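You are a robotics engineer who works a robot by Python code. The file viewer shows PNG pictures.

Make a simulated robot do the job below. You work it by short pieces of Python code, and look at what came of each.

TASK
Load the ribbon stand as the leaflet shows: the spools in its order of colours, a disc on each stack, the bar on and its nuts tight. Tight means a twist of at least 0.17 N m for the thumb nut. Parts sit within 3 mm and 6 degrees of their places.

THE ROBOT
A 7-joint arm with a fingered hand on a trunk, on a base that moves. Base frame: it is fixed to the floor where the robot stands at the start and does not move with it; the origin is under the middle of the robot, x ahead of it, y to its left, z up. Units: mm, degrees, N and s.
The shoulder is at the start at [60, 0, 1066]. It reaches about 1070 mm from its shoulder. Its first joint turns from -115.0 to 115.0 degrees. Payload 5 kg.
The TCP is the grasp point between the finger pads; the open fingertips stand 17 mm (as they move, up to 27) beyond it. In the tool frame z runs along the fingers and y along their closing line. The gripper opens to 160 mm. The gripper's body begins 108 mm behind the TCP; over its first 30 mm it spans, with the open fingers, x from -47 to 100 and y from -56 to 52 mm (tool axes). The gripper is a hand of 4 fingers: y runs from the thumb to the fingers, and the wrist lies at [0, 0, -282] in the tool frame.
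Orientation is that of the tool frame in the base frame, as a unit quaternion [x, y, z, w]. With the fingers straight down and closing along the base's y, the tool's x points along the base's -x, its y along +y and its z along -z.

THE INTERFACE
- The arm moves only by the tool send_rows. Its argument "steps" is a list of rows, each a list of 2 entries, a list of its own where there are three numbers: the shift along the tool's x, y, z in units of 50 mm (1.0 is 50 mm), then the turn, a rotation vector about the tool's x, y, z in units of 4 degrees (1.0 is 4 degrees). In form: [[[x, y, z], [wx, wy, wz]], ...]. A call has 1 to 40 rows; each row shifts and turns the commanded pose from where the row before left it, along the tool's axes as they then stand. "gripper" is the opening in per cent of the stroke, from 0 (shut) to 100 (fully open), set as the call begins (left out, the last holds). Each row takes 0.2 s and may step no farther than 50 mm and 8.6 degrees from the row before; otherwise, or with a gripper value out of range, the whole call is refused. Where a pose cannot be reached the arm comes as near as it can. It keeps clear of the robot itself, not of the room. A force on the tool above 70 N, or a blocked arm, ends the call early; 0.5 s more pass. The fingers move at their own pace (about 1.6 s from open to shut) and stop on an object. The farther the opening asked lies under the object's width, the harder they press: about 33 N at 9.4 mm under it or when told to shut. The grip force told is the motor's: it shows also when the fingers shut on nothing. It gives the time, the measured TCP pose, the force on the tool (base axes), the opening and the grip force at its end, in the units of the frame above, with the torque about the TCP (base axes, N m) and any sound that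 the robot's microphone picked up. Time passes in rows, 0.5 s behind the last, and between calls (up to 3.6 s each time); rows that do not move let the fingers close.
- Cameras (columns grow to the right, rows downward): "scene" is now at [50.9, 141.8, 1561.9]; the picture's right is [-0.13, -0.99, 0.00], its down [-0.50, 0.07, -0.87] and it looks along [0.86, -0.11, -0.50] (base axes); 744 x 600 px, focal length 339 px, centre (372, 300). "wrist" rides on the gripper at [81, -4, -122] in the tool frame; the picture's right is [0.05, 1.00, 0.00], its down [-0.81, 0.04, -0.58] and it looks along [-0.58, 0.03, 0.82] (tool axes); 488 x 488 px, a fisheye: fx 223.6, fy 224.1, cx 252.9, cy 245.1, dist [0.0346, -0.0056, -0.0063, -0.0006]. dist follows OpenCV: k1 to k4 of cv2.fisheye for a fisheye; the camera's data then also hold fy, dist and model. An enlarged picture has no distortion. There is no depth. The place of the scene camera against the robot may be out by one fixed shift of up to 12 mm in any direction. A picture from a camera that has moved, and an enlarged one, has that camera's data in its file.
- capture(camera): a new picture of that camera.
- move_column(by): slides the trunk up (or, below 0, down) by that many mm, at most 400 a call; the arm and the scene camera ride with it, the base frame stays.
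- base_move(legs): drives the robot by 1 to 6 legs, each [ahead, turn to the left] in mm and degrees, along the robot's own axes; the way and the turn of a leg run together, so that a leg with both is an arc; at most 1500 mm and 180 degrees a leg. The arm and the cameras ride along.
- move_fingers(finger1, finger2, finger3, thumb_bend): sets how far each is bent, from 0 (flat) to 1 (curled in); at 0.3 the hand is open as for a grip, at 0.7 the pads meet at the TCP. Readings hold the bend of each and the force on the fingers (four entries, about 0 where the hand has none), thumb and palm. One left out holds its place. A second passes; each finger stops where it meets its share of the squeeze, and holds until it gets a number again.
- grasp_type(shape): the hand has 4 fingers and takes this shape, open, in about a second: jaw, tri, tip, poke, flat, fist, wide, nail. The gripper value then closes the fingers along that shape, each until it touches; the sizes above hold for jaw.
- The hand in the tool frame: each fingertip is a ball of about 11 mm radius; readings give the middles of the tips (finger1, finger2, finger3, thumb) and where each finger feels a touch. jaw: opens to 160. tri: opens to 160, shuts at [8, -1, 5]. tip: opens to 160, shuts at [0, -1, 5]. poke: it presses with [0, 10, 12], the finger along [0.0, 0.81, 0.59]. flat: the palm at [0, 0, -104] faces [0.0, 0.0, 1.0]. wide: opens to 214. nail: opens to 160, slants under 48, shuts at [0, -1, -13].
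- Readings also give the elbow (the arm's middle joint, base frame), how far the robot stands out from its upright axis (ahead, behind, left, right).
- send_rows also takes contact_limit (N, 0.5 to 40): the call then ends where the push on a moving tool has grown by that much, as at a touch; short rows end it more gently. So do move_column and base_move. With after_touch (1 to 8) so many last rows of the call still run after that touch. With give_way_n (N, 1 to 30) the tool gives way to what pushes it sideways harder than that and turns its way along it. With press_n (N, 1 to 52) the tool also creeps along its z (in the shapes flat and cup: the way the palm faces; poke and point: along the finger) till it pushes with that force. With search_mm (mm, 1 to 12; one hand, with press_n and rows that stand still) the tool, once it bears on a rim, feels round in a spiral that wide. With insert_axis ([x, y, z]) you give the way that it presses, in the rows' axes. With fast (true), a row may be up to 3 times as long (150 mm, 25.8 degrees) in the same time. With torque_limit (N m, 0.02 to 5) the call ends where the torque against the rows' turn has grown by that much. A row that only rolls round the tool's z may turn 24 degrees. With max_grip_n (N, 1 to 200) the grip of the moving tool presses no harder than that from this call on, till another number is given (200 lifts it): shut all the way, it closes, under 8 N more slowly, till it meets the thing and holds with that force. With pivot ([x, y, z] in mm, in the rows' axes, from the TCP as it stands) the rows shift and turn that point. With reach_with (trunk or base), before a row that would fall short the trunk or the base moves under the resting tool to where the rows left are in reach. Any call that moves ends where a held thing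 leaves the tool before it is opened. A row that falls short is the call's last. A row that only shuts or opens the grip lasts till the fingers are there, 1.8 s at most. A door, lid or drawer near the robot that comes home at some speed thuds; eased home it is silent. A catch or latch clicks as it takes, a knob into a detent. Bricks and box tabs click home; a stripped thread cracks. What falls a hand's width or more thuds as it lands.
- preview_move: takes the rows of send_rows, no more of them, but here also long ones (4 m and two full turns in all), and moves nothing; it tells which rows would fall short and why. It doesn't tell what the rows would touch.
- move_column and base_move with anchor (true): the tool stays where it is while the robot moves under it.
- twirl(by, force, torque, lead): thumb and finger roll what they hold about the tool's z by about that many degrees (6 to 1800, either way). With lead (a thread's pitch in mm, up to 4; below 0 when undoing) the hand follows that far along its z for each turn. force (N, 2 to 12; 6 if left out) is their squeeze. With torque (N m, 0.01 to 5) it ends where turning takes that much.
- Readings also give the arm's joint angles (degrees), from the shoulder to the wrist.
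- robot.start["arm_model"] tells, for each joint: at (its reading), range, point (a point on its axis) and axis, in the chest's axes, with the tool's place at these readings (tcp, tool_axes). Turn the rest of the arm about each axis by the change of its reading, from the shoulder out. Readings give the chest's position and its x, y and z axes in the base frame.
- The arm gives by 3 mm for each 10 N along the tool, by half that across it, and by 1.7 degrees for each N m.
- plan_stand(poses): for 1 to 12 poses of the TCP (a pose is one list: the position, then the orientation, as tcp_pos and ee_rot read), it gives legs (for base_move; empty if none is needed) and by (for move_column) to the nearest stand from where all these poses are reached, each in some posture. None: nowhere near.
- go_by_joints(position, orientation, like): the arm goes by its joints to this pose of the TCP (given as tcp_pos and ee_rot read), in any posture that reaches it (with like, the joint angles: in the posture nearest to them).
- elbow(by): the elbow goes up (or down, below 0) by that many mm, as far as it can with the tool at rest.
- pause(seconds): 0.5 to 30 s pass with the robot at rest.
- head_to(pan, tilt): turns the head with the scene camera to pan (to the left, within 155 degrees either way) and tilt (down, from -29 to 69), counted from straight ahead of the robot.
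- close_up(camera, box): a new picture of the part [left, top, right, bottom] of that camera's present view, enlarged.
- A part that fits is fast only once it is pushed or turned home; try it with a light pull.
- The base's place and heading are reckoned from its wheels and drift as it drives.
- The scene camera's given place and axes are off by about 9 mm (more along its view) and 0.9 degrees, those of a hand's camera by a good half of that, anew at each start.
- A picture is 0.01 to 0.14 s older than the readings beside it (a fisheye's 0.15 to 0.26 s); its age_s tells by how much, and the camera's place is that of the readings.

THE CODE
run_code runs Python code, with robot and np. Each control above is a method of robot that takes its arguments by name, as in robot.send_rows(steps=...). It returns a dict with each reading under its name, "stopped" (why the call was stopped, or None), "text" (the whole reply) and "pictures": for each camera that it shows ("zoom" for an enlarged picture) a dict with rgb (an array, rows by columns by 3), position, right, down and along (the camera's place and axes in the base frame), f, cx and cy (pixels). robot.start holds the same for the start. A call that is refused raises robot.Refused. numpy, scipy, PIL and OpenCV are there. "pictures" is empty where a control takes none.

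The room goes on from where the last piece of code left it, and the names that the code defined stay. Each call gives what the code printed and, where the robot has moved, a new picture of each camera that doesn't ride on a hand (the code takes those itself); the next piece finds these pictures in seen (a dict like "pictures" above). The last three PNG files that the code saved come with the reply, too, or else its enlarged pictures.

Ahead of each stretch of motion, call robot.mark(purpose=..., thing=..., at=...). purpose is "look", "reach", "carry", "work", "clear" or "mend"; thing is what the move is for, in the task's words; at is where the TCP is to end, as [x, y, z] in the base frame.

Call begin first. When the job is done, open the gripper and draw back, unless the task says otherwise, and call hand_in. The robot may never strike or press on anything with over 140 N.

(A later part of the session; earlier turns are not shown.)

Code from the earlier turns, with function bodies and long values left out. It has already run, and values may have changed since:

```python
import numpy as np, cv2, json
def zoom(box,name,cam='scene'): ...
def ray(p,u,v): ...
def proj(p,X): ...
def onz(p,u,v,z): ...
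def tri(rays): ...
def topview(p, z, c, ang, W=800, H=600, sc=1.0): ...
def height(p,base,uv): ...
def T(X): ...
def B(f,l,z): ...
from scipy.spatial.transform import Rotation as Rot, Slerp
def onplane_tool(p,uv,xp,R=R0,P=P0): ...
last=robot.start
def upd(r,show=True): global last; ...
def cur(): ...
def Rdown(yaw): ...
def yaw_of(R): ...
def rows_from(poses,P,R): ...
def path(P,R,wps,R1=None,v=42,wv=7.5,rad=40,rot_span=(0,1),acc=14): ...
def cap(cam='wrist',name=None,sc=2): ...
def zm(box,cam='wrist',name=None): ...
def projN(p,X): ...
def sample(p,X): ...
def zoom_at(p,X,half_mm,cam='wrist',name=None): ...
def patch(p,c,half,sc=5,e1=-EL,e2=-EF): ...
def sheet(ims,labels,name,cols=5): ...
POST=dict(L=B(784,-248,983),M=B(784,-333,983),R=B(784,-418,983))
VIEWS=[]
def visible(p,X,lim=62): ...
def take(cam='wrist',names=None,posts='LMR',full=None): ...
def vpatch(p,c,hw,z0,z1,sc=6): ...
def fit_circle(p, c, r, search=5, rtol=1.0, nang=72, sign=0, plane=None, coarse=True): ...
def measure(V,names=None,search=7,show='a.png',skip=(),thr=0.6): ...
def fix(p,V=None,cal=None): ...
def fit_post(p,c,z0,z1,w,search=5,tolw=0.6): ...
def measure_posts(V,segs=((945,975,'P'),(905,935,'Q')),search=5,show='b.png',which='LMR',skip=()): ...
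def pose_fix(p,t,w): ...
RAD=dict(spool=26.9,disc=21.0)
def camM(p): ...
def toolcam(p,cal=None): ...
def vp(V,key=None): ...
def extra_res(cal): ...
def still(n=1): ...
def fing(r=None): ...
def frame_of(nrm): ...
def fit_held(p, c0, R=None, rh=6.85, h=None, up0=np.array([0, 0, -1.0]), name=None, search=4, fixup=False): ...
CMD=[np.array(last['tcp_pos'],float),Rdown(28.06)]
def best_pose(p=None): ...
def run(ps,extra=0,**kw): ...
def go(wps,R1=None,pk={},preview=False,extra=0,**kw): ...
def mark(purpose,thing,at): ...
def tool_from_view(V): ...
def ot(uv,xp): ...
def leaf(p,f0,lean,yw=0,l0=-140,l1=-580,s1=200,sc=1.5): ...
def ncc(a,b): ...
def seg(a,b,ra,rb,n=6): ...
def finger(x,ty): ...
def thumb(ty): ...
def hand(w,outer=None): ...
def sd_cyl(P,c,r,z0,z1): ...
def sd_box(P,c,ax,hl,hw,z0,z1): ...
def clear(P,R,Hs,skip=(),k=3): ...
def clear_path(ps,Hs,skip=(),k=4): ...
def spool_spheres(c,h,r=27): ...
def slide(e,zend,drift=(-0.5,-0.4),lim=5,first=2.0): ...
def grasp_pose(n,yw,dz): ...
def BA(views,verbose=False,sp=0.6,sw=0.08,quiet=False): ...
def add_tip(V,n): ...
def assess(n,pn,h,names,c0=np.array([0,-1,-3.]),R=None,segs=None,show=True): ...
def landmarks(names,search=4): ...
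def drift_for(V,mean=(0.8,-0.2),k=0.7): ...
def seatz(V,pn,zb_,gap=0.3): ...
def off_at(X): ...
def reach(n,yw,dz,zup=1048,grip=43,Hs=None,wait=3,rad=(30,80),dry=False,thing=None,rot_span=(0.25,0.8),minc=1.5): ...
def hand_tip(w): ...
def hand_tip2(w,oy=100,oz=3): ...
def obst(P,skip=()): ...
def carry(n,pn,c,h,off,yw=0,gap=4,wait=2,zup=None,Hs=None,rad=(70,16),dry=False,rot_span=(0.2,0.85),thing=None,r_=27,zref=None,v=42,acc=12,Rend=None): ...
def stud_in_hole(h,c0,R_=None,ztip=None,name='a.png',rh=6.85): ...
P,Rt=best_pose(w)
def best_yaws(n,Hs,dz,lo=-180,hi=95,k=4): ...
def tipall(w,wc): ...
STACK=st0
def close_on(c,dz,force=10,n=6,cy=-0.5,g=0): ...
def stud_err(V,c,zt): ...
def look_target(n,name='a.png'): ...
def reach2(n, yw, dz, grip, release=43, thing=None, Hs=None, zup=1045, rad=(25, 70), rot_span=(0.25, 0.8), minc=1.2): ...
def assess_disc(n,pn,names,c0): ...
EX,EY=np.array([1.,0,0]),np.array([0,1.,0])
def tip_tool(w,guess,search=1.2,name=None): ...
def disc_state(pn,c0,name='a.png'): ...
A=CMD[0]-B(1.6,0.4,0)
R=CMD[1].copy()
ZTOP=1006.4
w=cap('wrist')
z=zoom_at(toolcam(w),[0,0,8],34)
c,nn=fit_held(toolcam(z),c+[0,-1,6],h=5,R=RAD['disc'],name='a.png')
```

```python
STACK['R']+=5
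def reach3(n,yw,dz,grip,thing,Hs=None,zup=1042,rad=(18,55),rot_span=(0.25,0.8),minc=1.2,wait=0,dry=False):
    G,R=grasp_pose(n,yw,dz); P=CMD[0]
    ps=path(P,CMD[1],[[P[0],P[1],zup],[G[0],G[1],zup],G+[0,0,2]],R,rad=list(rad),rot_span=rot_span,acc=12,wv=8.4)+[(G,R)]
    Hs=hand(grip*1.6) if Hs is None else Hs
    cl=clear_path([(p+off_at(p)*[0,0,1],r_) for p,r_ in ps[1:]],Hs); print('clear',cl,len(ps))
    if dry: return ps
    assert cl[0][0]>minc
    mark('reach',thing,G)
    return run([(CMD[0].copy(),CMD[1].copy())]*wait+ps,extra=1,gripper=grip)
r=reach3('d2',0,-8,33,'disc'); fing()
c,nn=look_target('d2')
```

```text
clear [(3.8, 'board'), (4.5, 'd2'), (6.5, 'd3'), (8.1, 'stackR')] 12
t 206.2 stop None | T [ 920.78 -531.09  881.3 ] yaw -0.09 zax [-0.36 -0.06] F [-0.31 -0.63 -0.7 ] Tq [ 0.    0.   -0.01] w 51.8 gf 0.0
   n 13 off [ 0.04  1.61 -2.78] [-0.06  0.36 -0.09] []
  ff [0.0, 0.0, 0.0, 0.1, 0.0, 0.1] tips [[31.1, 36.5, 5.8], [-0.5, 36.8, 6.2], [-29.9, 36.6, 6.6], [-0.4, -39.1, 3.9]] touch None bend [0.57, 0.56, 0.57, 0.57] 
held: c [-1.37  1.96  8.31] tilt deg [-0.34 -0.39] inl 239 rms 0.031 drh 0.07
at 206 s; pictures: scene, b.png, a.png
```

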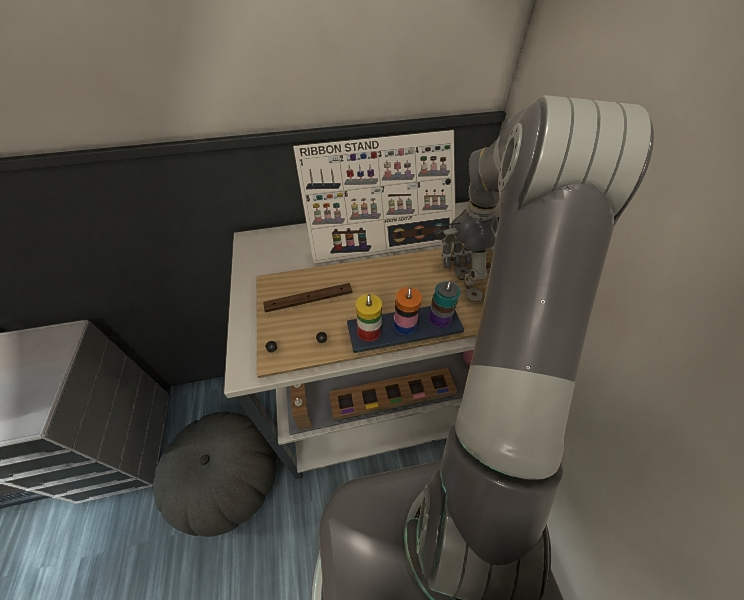

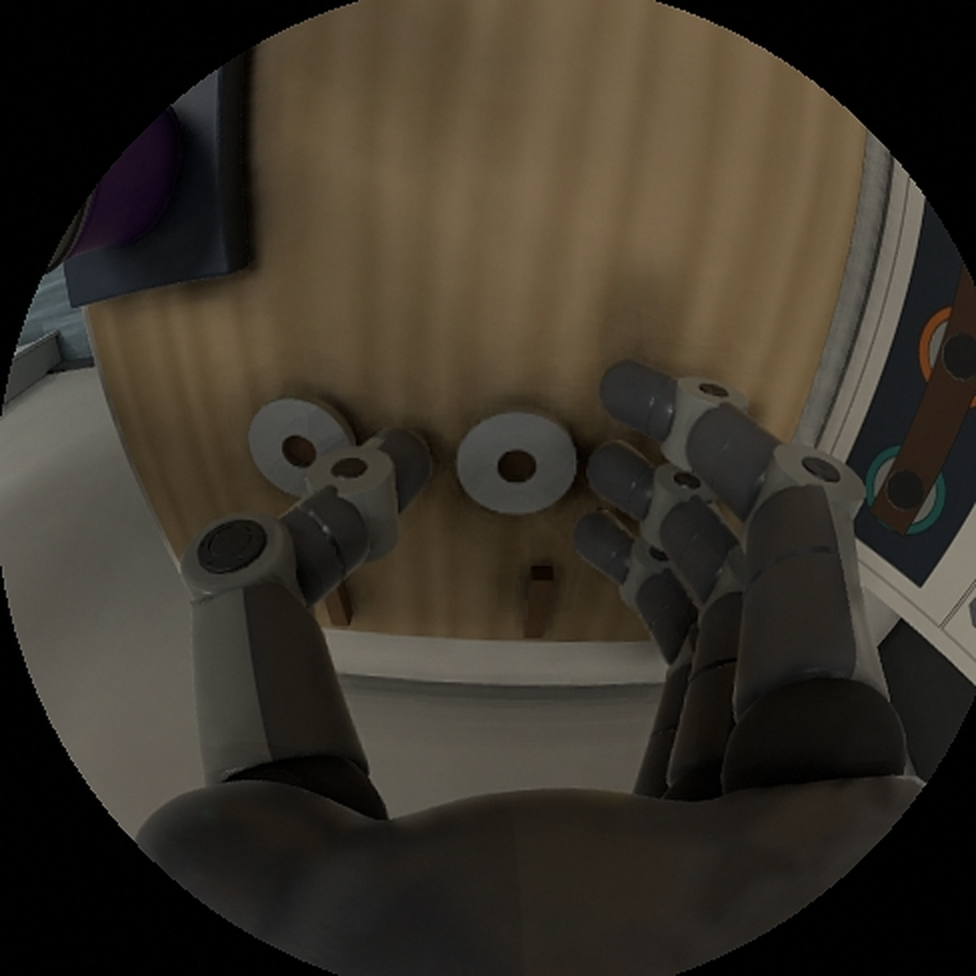

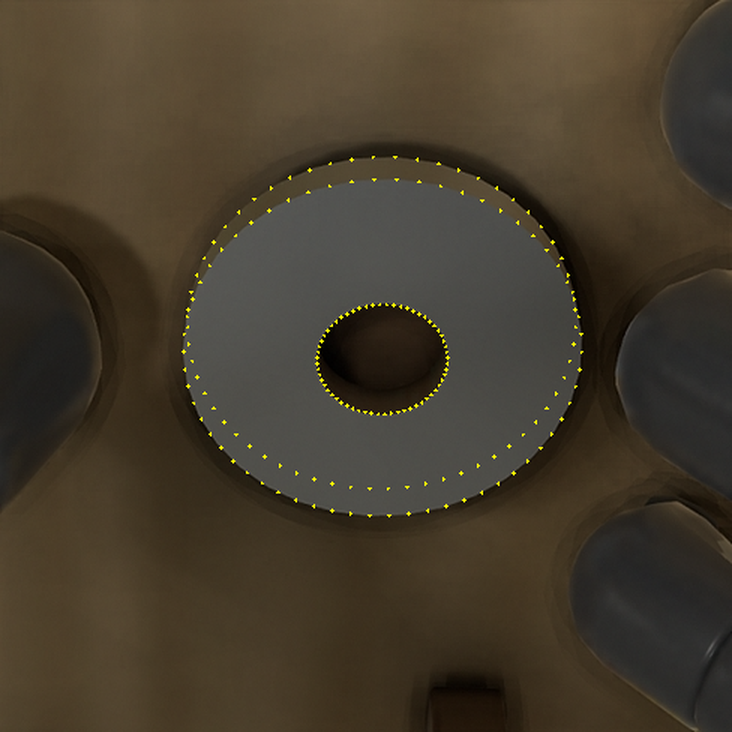

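```python
r=close_on(c,-5.4,n=5,cy=0.8,g=17,force=9)
c,nn=look_target('d2')
```

```text
t 207.5 stop None | T [ 921.59 -535.04  880.6 ] yaw -0.09 zax [-0.2  -0.11] F [ 0.55 -0.26  0.  ] Tq [ 0.03 -0.06  0.01] w 36.3 gf 9.6
   n 6 off [-0.31 -0.96 -0.57] [-0.11  0.2  -0.09] []
  ff [0.0, 6.5, 0.0, 0.0, 5.3, 0.1] tips [[29.8, 25.1, 5.1], [0.1, 30.8, 6.4], [-30.4, 23.6, 5.7], [-0.5, -29.5, 2.4]] touch [None, [-0.1, 23.9, 7.8], None, [0.5, -19.1, 4.7]] bend [0.63, 0.6, 0.63, 0.61] 
held: c [0.18 1.21 4.66] tilt deg [-0.37  0.66] inl 207 rms 0.033 drh 0.07
at 208 s; pictures: scene, b.png, a.png
```

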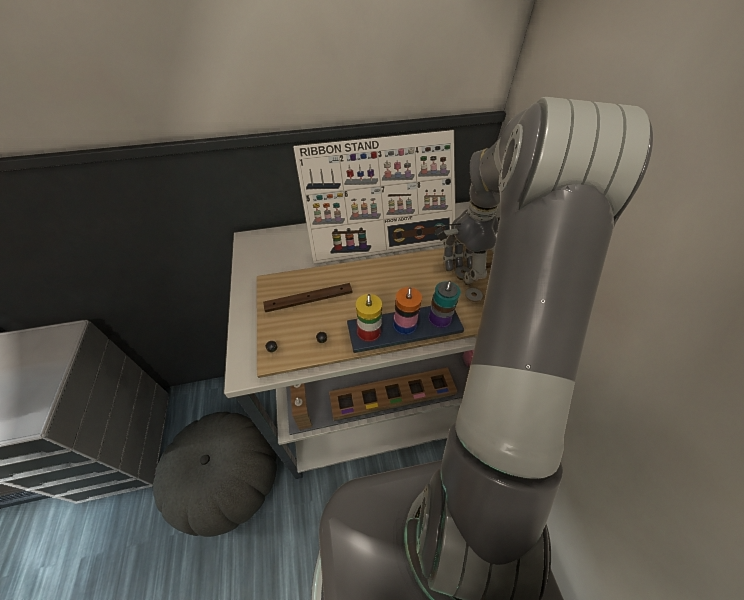

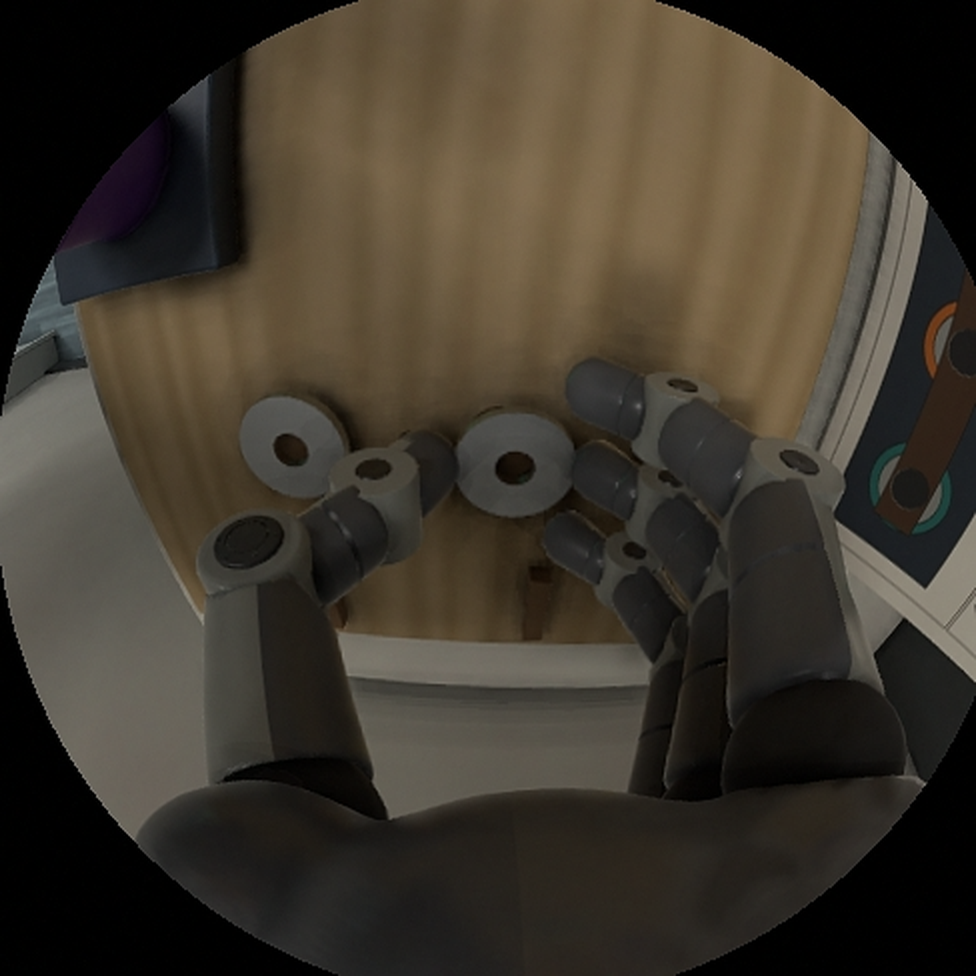

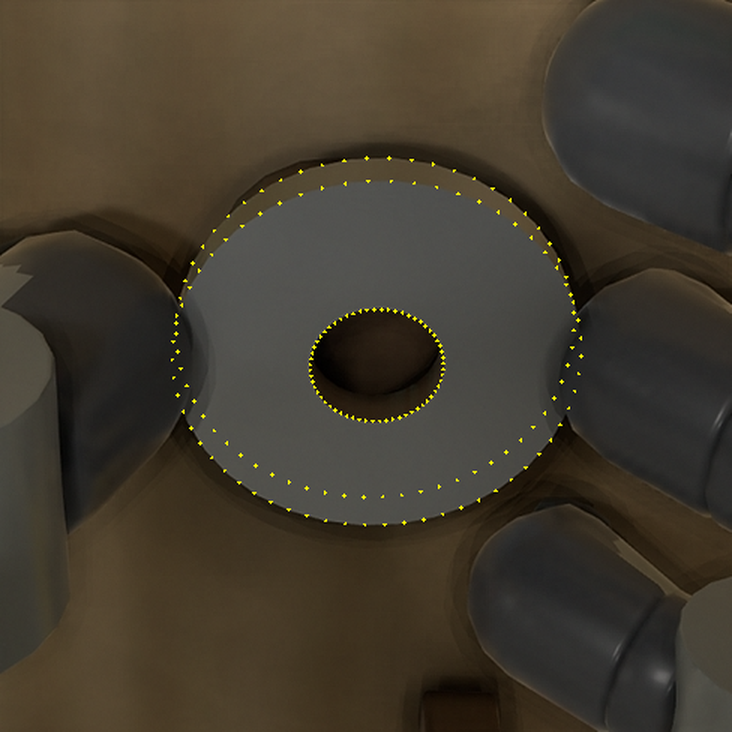

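```python
r=carry('d2','M',np.array([0.2,0.5,5.2]),5,B(0.4,0.3,-0.2),gap=3.5,wait=0,Hs=hand(40,22),rad=(70,16),r_=21,thing='disc onto the middle stack')
c,e1,e2,zb_=disc_state('M',c)
```

```text
clear [(2.7, 'stackM'), (9.8, 'postM'), (17.0, 'd3'), (20.4, 'block0')]
t 211.2 stop None | T [ 786.44 -334.88  998.1 ] yaw -0.19 zax [-0.36 -0.06] F [ 0.69 -0.23 -0.5 ] Tq [0.   0.   0.03] w 36.3 gf 9.0
   n 18 off [-0.35  0.69 -0.4 ] [-0.06  0.36 -0.19] []
  ff [0.0, 5.1, 0.1, 0.0, 5.1, 0.0] tips [[29.8, 25.1, 5.1], [0.1, 30.8, 6.4], [-30.4, 23.6, 5.7], [-0.7, -28.7, 4.0]] touch [None, [-0.9, 22.5, 5.9], None, [-0.1, -18.8, 5.9]] bend [0.63, 0.6, 0.64, 0.61] 
held: c [0.11 1.47 4.74] tilt deg [-0.15  0.45] inl 196 rms 0.041 drh 0.08
neighbour 1.0 [0.66 0.01]
err by neighbour/reading [1.15 0.03] by own tip [ 1.03 -0.42] 0.8333333333333334 disc bottom z 988.2
at 211 s; pictures: scene, a.png, c.png
```

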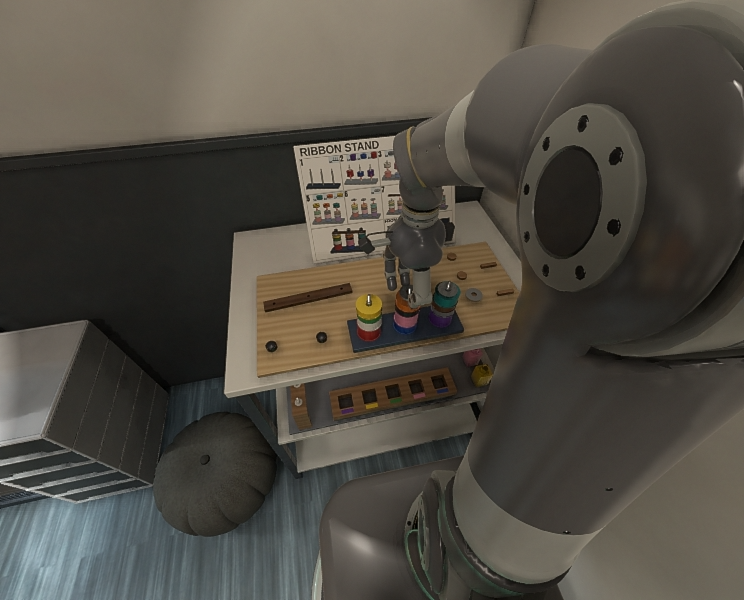

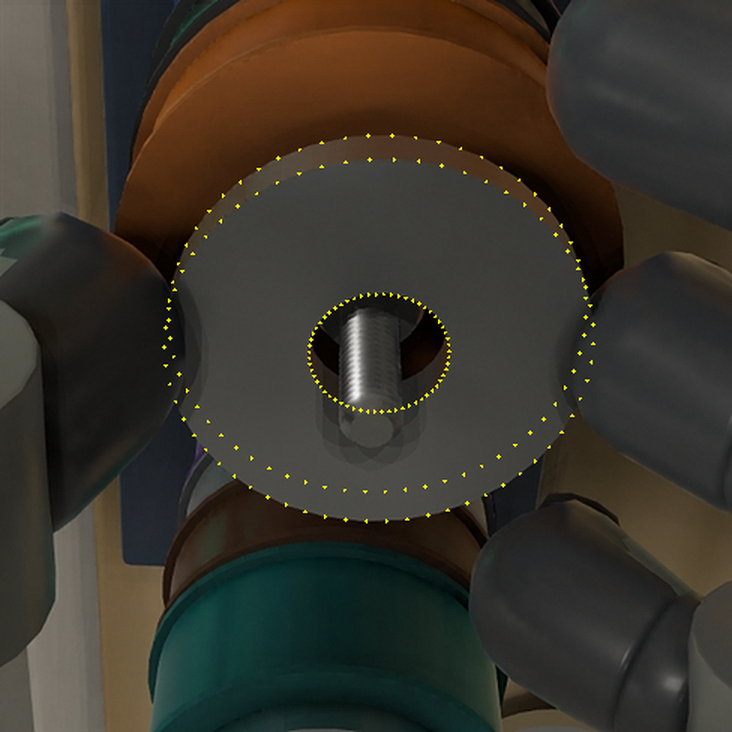

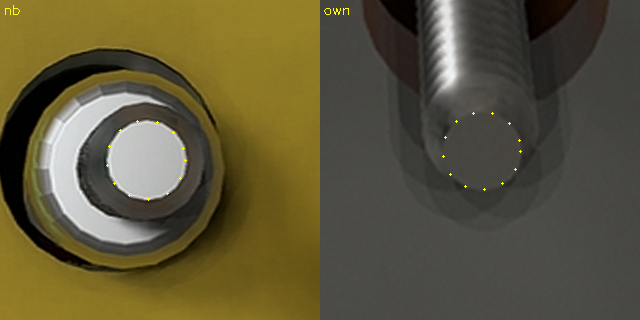

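```python
A=CMD[0]-B(1.1,0.0,0); R=CMD[1].copy(); dz=CMD[0][2]-995.6
r=run([(A-[0,0,dz*0.4],R),(A-[0,0,dz],R)],extra=1); fing()
c,e1,e2,zb_=disc_state('M',c)
if np.linalg.norm(e1[:2])<0.75:
    mark('clear','disc on the middle stack',CMD[0])
    r=run([(CMD[0].copy(),CMD[1].copy())],extra=1,gripper=33); fing()
    w=cap('wrist'); z=zoom_at(toolcam(w),[0,0,8],34); c,nn=fit_held(toolcam(z),c+[0,-0.5,6],h=5,R=RAD['disc'],name='b.png')
```

```text
t 211.9 stop None | T [ 785.79 -334.07  996.1 ] yaw -0.19 zax [-0.2  -0.11] F [-0.08  0.06 -0.4 ] Tq [-0.04  0.   -0.03] w 36.3 gf 8.8
   n 3 off [0.1  1.51 0.5 ] [-0.11  0.2  -0.19] []
  ff [0.0, 5.1, 0.1, 0.1, 5.1, 0.0] tips [[29.8, 25.1, 5.1], [0.1, 30.8, 6.4], [-30.4, 23.6, 5.7], [-0.7, -28.7, 4.0]] touch [None, [-1.3, 23.3, 6.3], None, [0.2, -18.0, 6.4]] bend [0.63, 0.6, 0.64, 0.61] 
held: c [0.16 1.46 4.67] tilt deg [-0.22  0.5 ] inl 201 rms 0.045 drh 0.08
neighbour 1.0 [1.14 0.34]
err by neighbour/reading [0.51 0.47] by own tip [0.36 0.52] 0.875 disc bottom z 986.0
t 213.3 stop None | T [ 785.7  -334.01  996.  ] yaw -0.19 zax [-0.2  -0.11] F [ 0.61  0.19 -0.7 ] Tq [-0.01 -0.01  0.01] w 52.1 gf 0.1
   n 2 off [0.02 1.56 0.4 ] [-0.11  0.2  -0.19] []
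  ff [0.0, 0.0, 0.0, 0.0, 0.0, 0.1] tips [[28.8, 35.2, 5.5], [-0.2, 37.7, 6.7], [-30.1, 37.1, 7.2], [0.1, -37.4, 4.5]] touch None bend [0.57, 0.56, 0.57, 0.57] 
held: c [ 0.44  1.35 11.72] tilt deg [-0.31 -0.35] inl 220 rms 0.034 drh 0.08
at 213 s; pictures: scene, a.png, c.png, b.png
```

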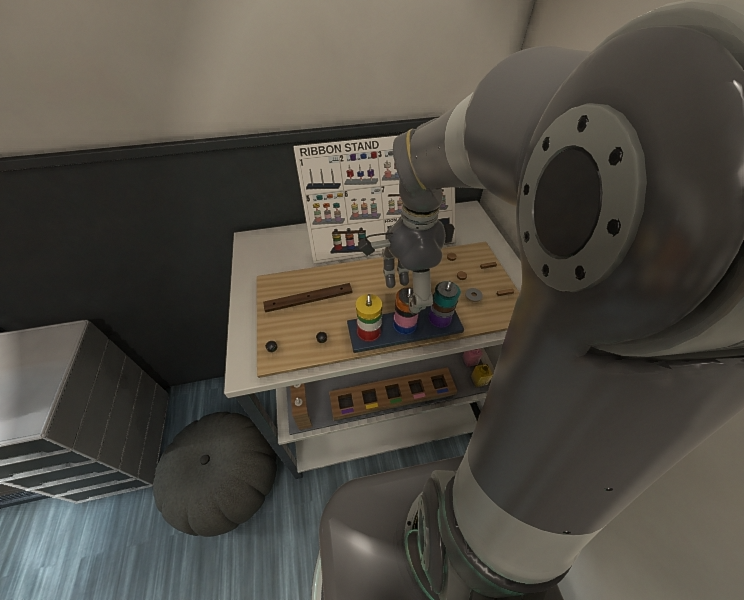

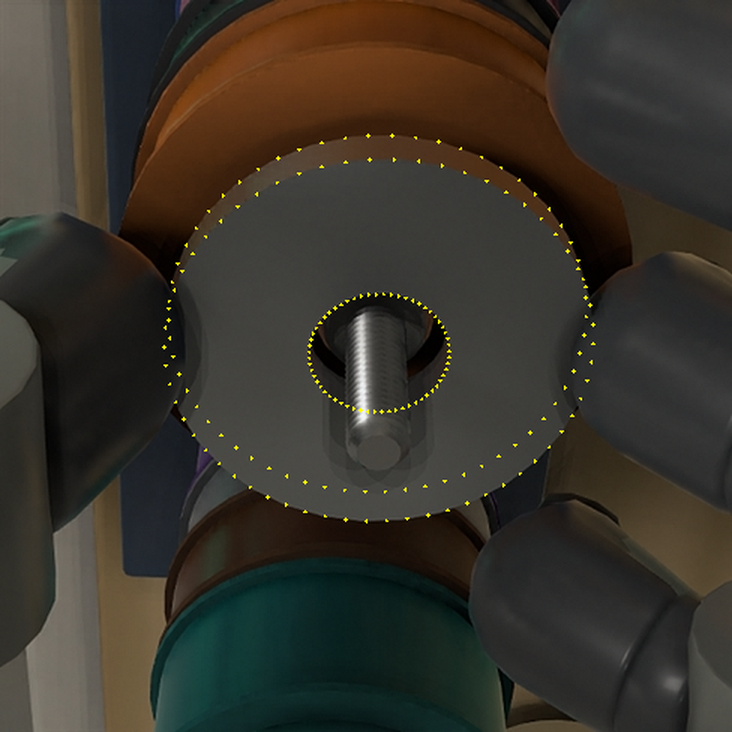

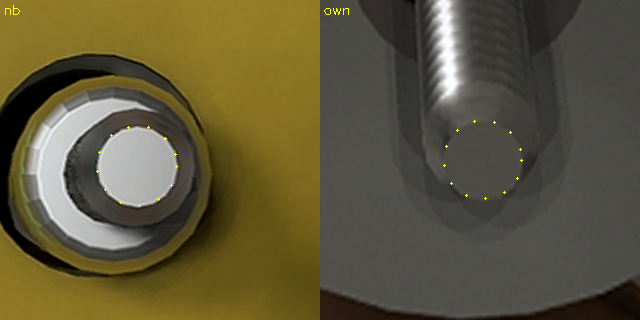

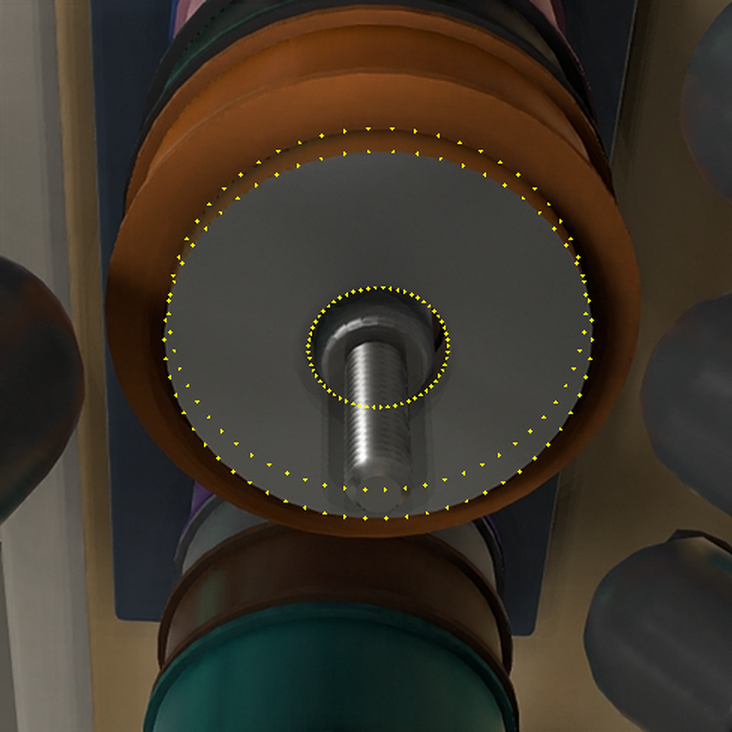

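```python
STACK['M']+=5
r=reach3('d3',0,-8,33,'disc'); fing()
c,nn=look_target('d3')
```

```text
clear [(3.9, 'board'), (4.6, 'd3'), (7.5, 'stackM'), (12.6, 'stackR')] 13
t 216.2 stop None | T [ 842.26 -528.59  883.1 ] yaw -0.19 zax [-0.36 -0.06] F [0.03 0.22 0.  ] Tq [0.   0.04 0.02] w 52.1 gf 0.1
   n 14 off [ 0.56  0.76 -0.4 ] [-0.06  0.36 -0.19] []
  ff [0.1, 0.1, 0.0, 0.1, 0.0, 0.0] tips [[28.8, 35.2, 5.5], [-0.2, 37.7, 6.7], [-30.1, 37.1, 7.2], [-1.1, -38.6, 4.6]] touch None bend [0.57, 0.56, 0.57, 0.57] 
held: c [-0.61  1.24  8.73] tilt deg [-0.34 -0.4 ] inl 240 rms 0.033 drh 0.07
at 216 s; pictures: scene, b.png, a.png
```

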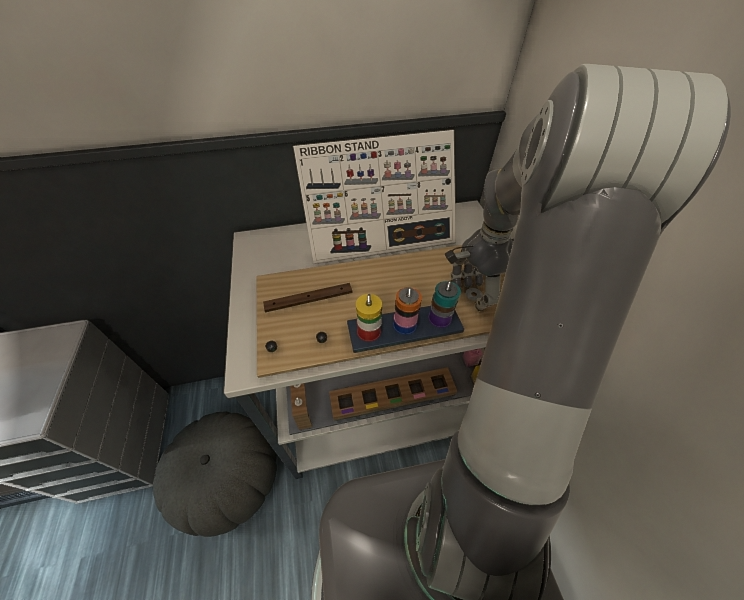

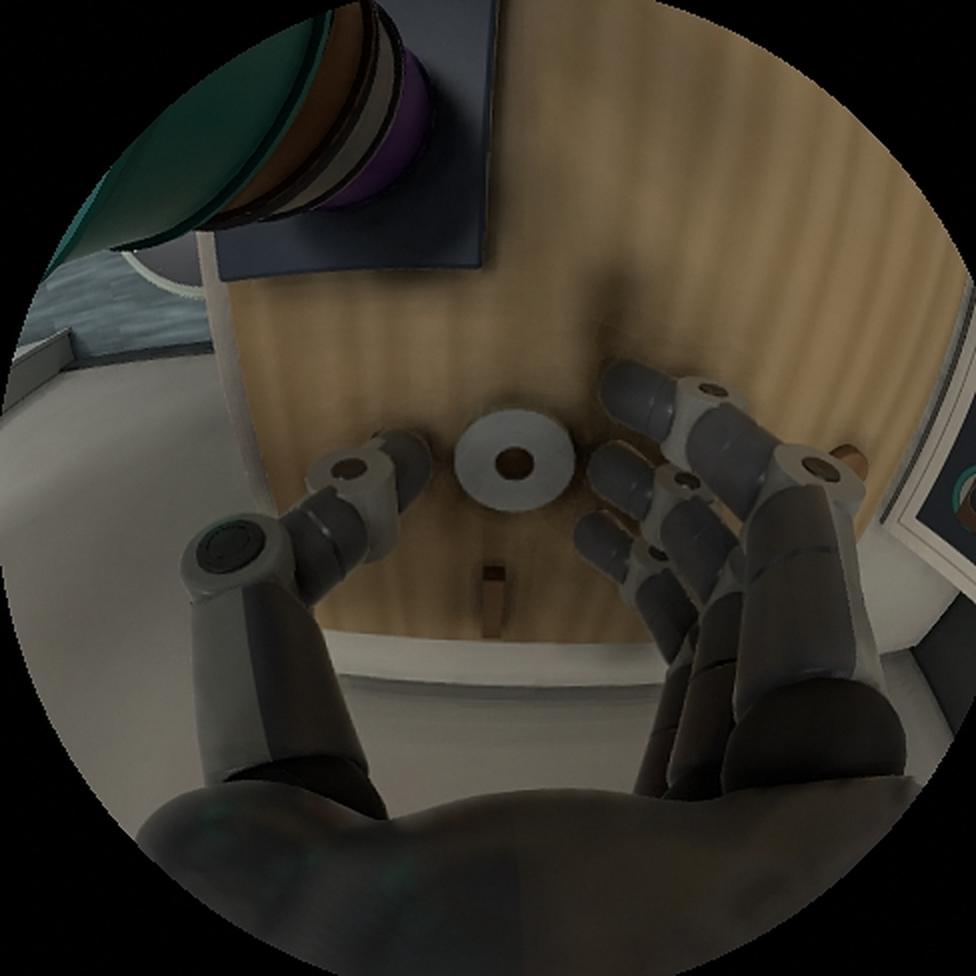

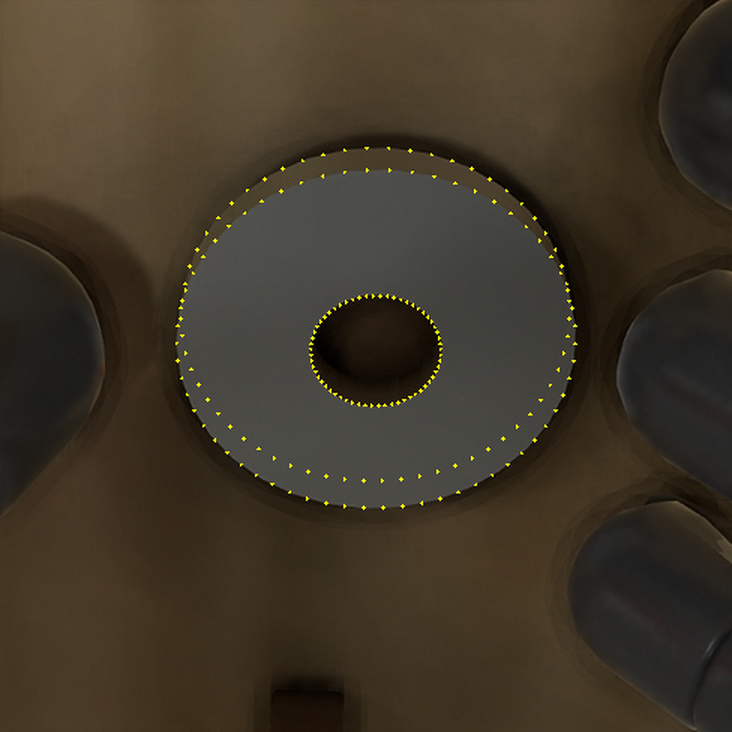

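```python
r=close_on(c,-5.4,n=5,cy=0.8,g=17,force=9)
c,nn=look_target('d3',None)
assert last['gripper_force']>5 and 3.5<c[2]<6.3
r=carry('d3','L',np.array([c[0],c[1]*0.8,c[2]+0.3]),5,B(1.0,0.3,-0.2),gap=3.5,wait=0,Hs=hand(40,22),rad=(45,16),r_=21,thing='disc onto the left stack')
Vd=landmarks(['b1','b2','b3','n2'],3); BA(VIEWS); print('tool-cmd',T(tool_from_view(Vd)[0]-CMD[0]))
c,e1,e2,zb_=disc_state('L',c)
P,Rt=tool_from_view(Vd); print('by landmarks',T(P+Rt@c-POST['L']))
```

```text
t 217.5 stop None | T [ 841.48 -529.39  880.5 ] yaw -0.19 zax [-0.1  -0.05] F [0.06 0.08 1.3 ] Tq [-0.01 -0.04  0.02] w 36.9 gf 4.2
   n 6 off [-0.66  0.57  0.33] [-0.05  0.1  -0.19] []
  ff [0.0, 3.9, 0.1, 0.0, 2.4, 0.0] tips [[30.3, 26.3, 6.0], [0.0, 31.0, 5.0], [-30.1, 25.5, 6.4], [0.8, -29.3, 4.0]] touch [None, [0.1, 24.6, 9.7], None, [-0.4, -19.6, 6.3]] bend [0.62, 0.6, 0.63, 0.61] 
held: c [-1.59  1.19  4.71] tilt deg [-0.64  0.35] inl 210 rms 0.034 drh 0.07
Traceback (most recent call last):
  File "code106", line 4, in <module>
    assert last['gripper_force']>5 and 3.5<c[2]<6.3
           ^^^^^^^^^^^^^^^^^^^^^^^^^^^^^^^^^^^^^^^^
AssertionError
at 218 s; pictures: scene, 645_zoom.png
```

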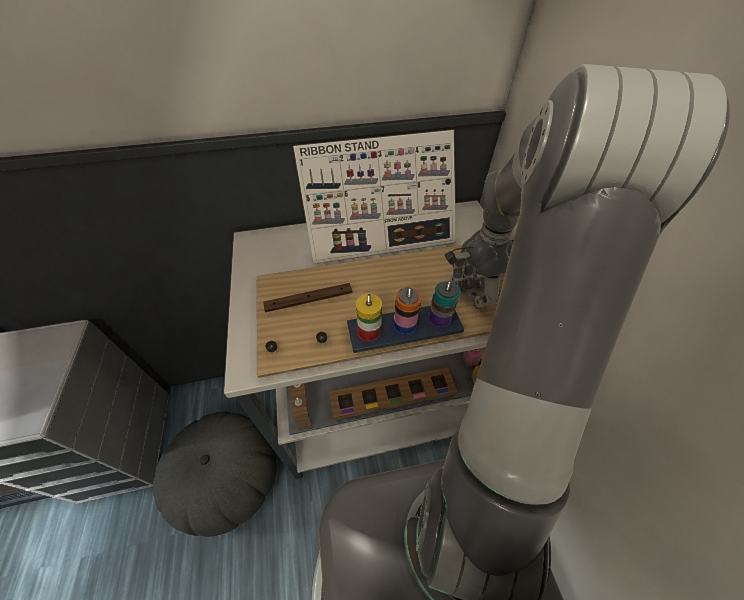

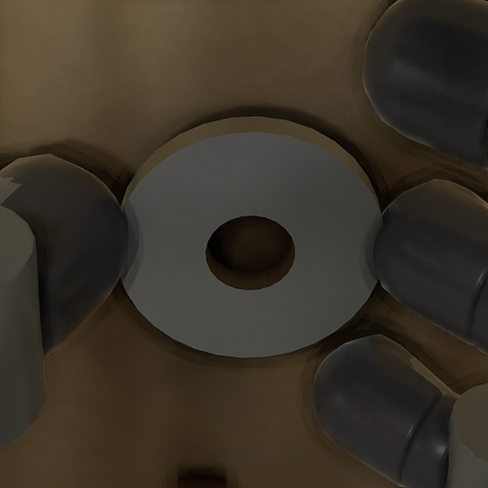

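```python
r=carry('d3','L',np.array([c[0],1.0,5.0]),5,B(1.0,0.3,-0.2),gap=4,wait=3,Hs=hand(40,22),rad=(45,16),r_=21,thing='disc onto the left stack')
Vd=landmarks(['b1','b2','b3','n2'],3); BA(VIEWS); print('tool-cmd',T(tool_from_view(Vd)[0]-CMD[0]))
c,e1,e2,zb_=disc_state('L',c)
P,Rt=tool_from_view(Vd); print('by landmarks',T(P+Rt@c-POST['L']))
```

```text
clear [(2.8, 'stackL'), (9.6, 'postL'), (19.8, 'stackR'), (22.4, 'stackM')]
t 222.2 stop None | T [ 788.31 -246.48  998.1 ] yaw -0.19 zax [-0.36 -0.06] F [-0.2  -0.83 -0.8 ] Tq [ 0.    0.02 -0.03] w 34.4 gf 3.9
   n 22 off [ 2.43  2.37 -0.7 ] [-0.06  0.36 -0.19] []
  ff [0.1, 3.1, 0.0, 0.0, 2.9, 0.0] tips [[30.8, 25.8, 5.6], [-0.5, 30.1, 7.0], [-30.1, 25.5, 6.4], [0.8, -29.3, 4.0]] touch [None, [-1.4, 22.4, 6.2], None, [-0.8, -19.8, 6.9]] bend [0.62, 0.6, 0.62, 0.61] 
['b2', 'b3', 'n2']
rms 0.56 cal [-2.6   0.55 -1.37] [-0.16  0.33  0.15] R [26.88 20.92] big [('0 grey R', -4.2), ('pose3', -3.1)] posts [array([ 787.79, -250.15]), array([ 787.62, -335.09]), array([ 787.43, -419.94])]
tool-cmd [1.86 1.27 0.15]
held: c [-1.77  0.5   5.87] tilt deg [-1.47 -0.61] inl 198 rms 0.044 drh 0.09
err by neighbour/reading [0.09 1.23] by own tip [0.75 0.23] 0.8333333333333334 disc bottom z 987.6
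by landmarks [ 0.43  0.78 10.08]
at 222 s; pictures: scene, a.png, c.png
```

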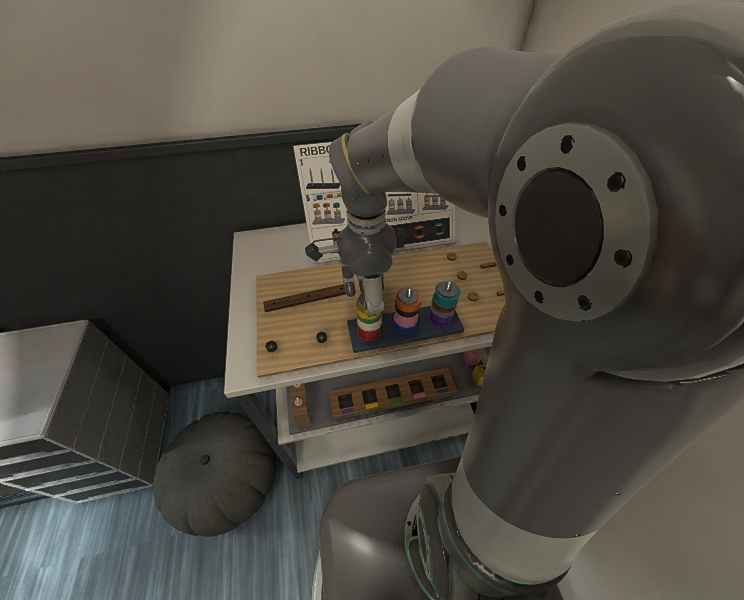

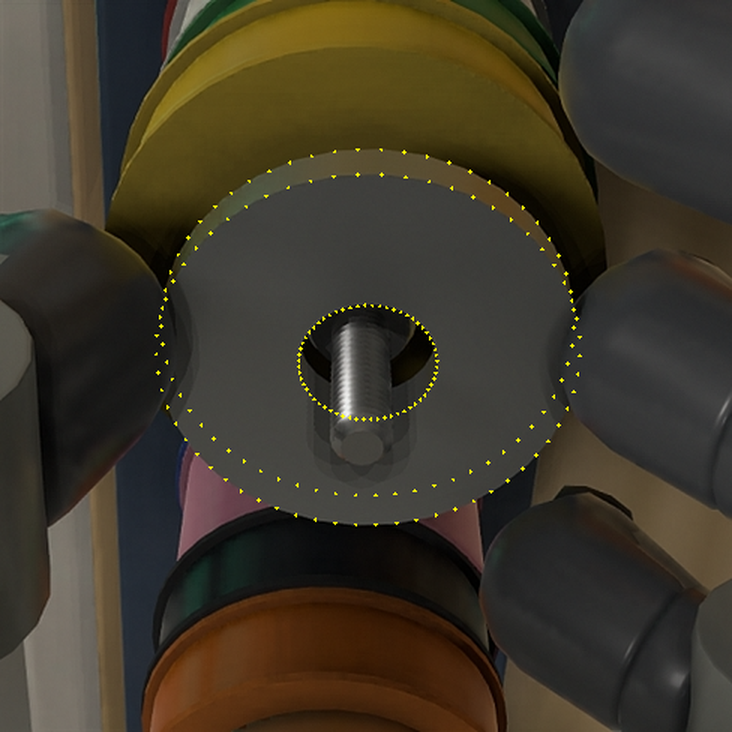

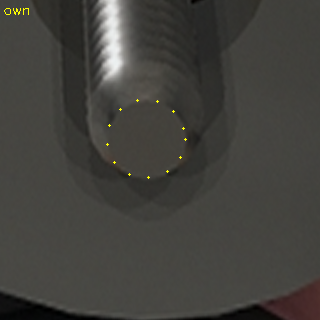

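```python
A=CMD[0]-B(0.7,0.65,0); R=CMD[1].copy(); dz=CMD[0][2]-995.6
r=run([(A-[0,0,dz*0.4],R),(A-[0,0,dz],R)],extra=1); fing()
c,e1,e2,zb_=disc_state('L',c)
if abs(T(e2)[0])<0.6 and abs(T(e2)[1])<0.9:
    mark('clear','disc on the left stack',CMD[0])
    r=run([(CMD[0].copy(),CMD[1].copy())],extra=1,gripper=33); fing()
    w=cap('wrist'); z=zoom_at(toolcam(w),[0,0,8],34); c,nn=fit_held(toolcam(z),c+[0,-0.5,6],h=5,R=RAD['disc'],name='b.png')
```

```text
t 222.9 stop None | T [ 786.28 -249.09  995.8 ] yaw -0.19 zax [-0.2  -0.11] F [ 0.89  0.24 -0.7 ] Tq [-0.02 -0.01  0.04] w 34.4 gf 4.3
   n 3 off [1.1  0.41 0.2 ] [-0.11  0.2  -0.19] []
  ff [0.0, 3.2, 0.0, 0.1, 2.9, 0.0] tips [[30.8, 25.8, 5.6], [-0.5, 30.1, 7.0], [-30.1, 25.5, 6.4], [0.8, -29.3, 4.0]] touch [None, [-1.0, 22.3, 7.1], None, [-0.4, -20.1, 6.9]] bend [0.62, 0.6, 0.62, 0.61] 
held: c [-1.73  0.5   5.81] tilt deg [-1.53 -0.56] inl 196 rms 0.038 drh 0.08
err by neighbour/reading [-0.98 -0.58] by own tip [-0.1  -1.19] 0.8333333333333334 disc bottom z 984.7
at 223 s; pictures: scene, a.png, c.png
```

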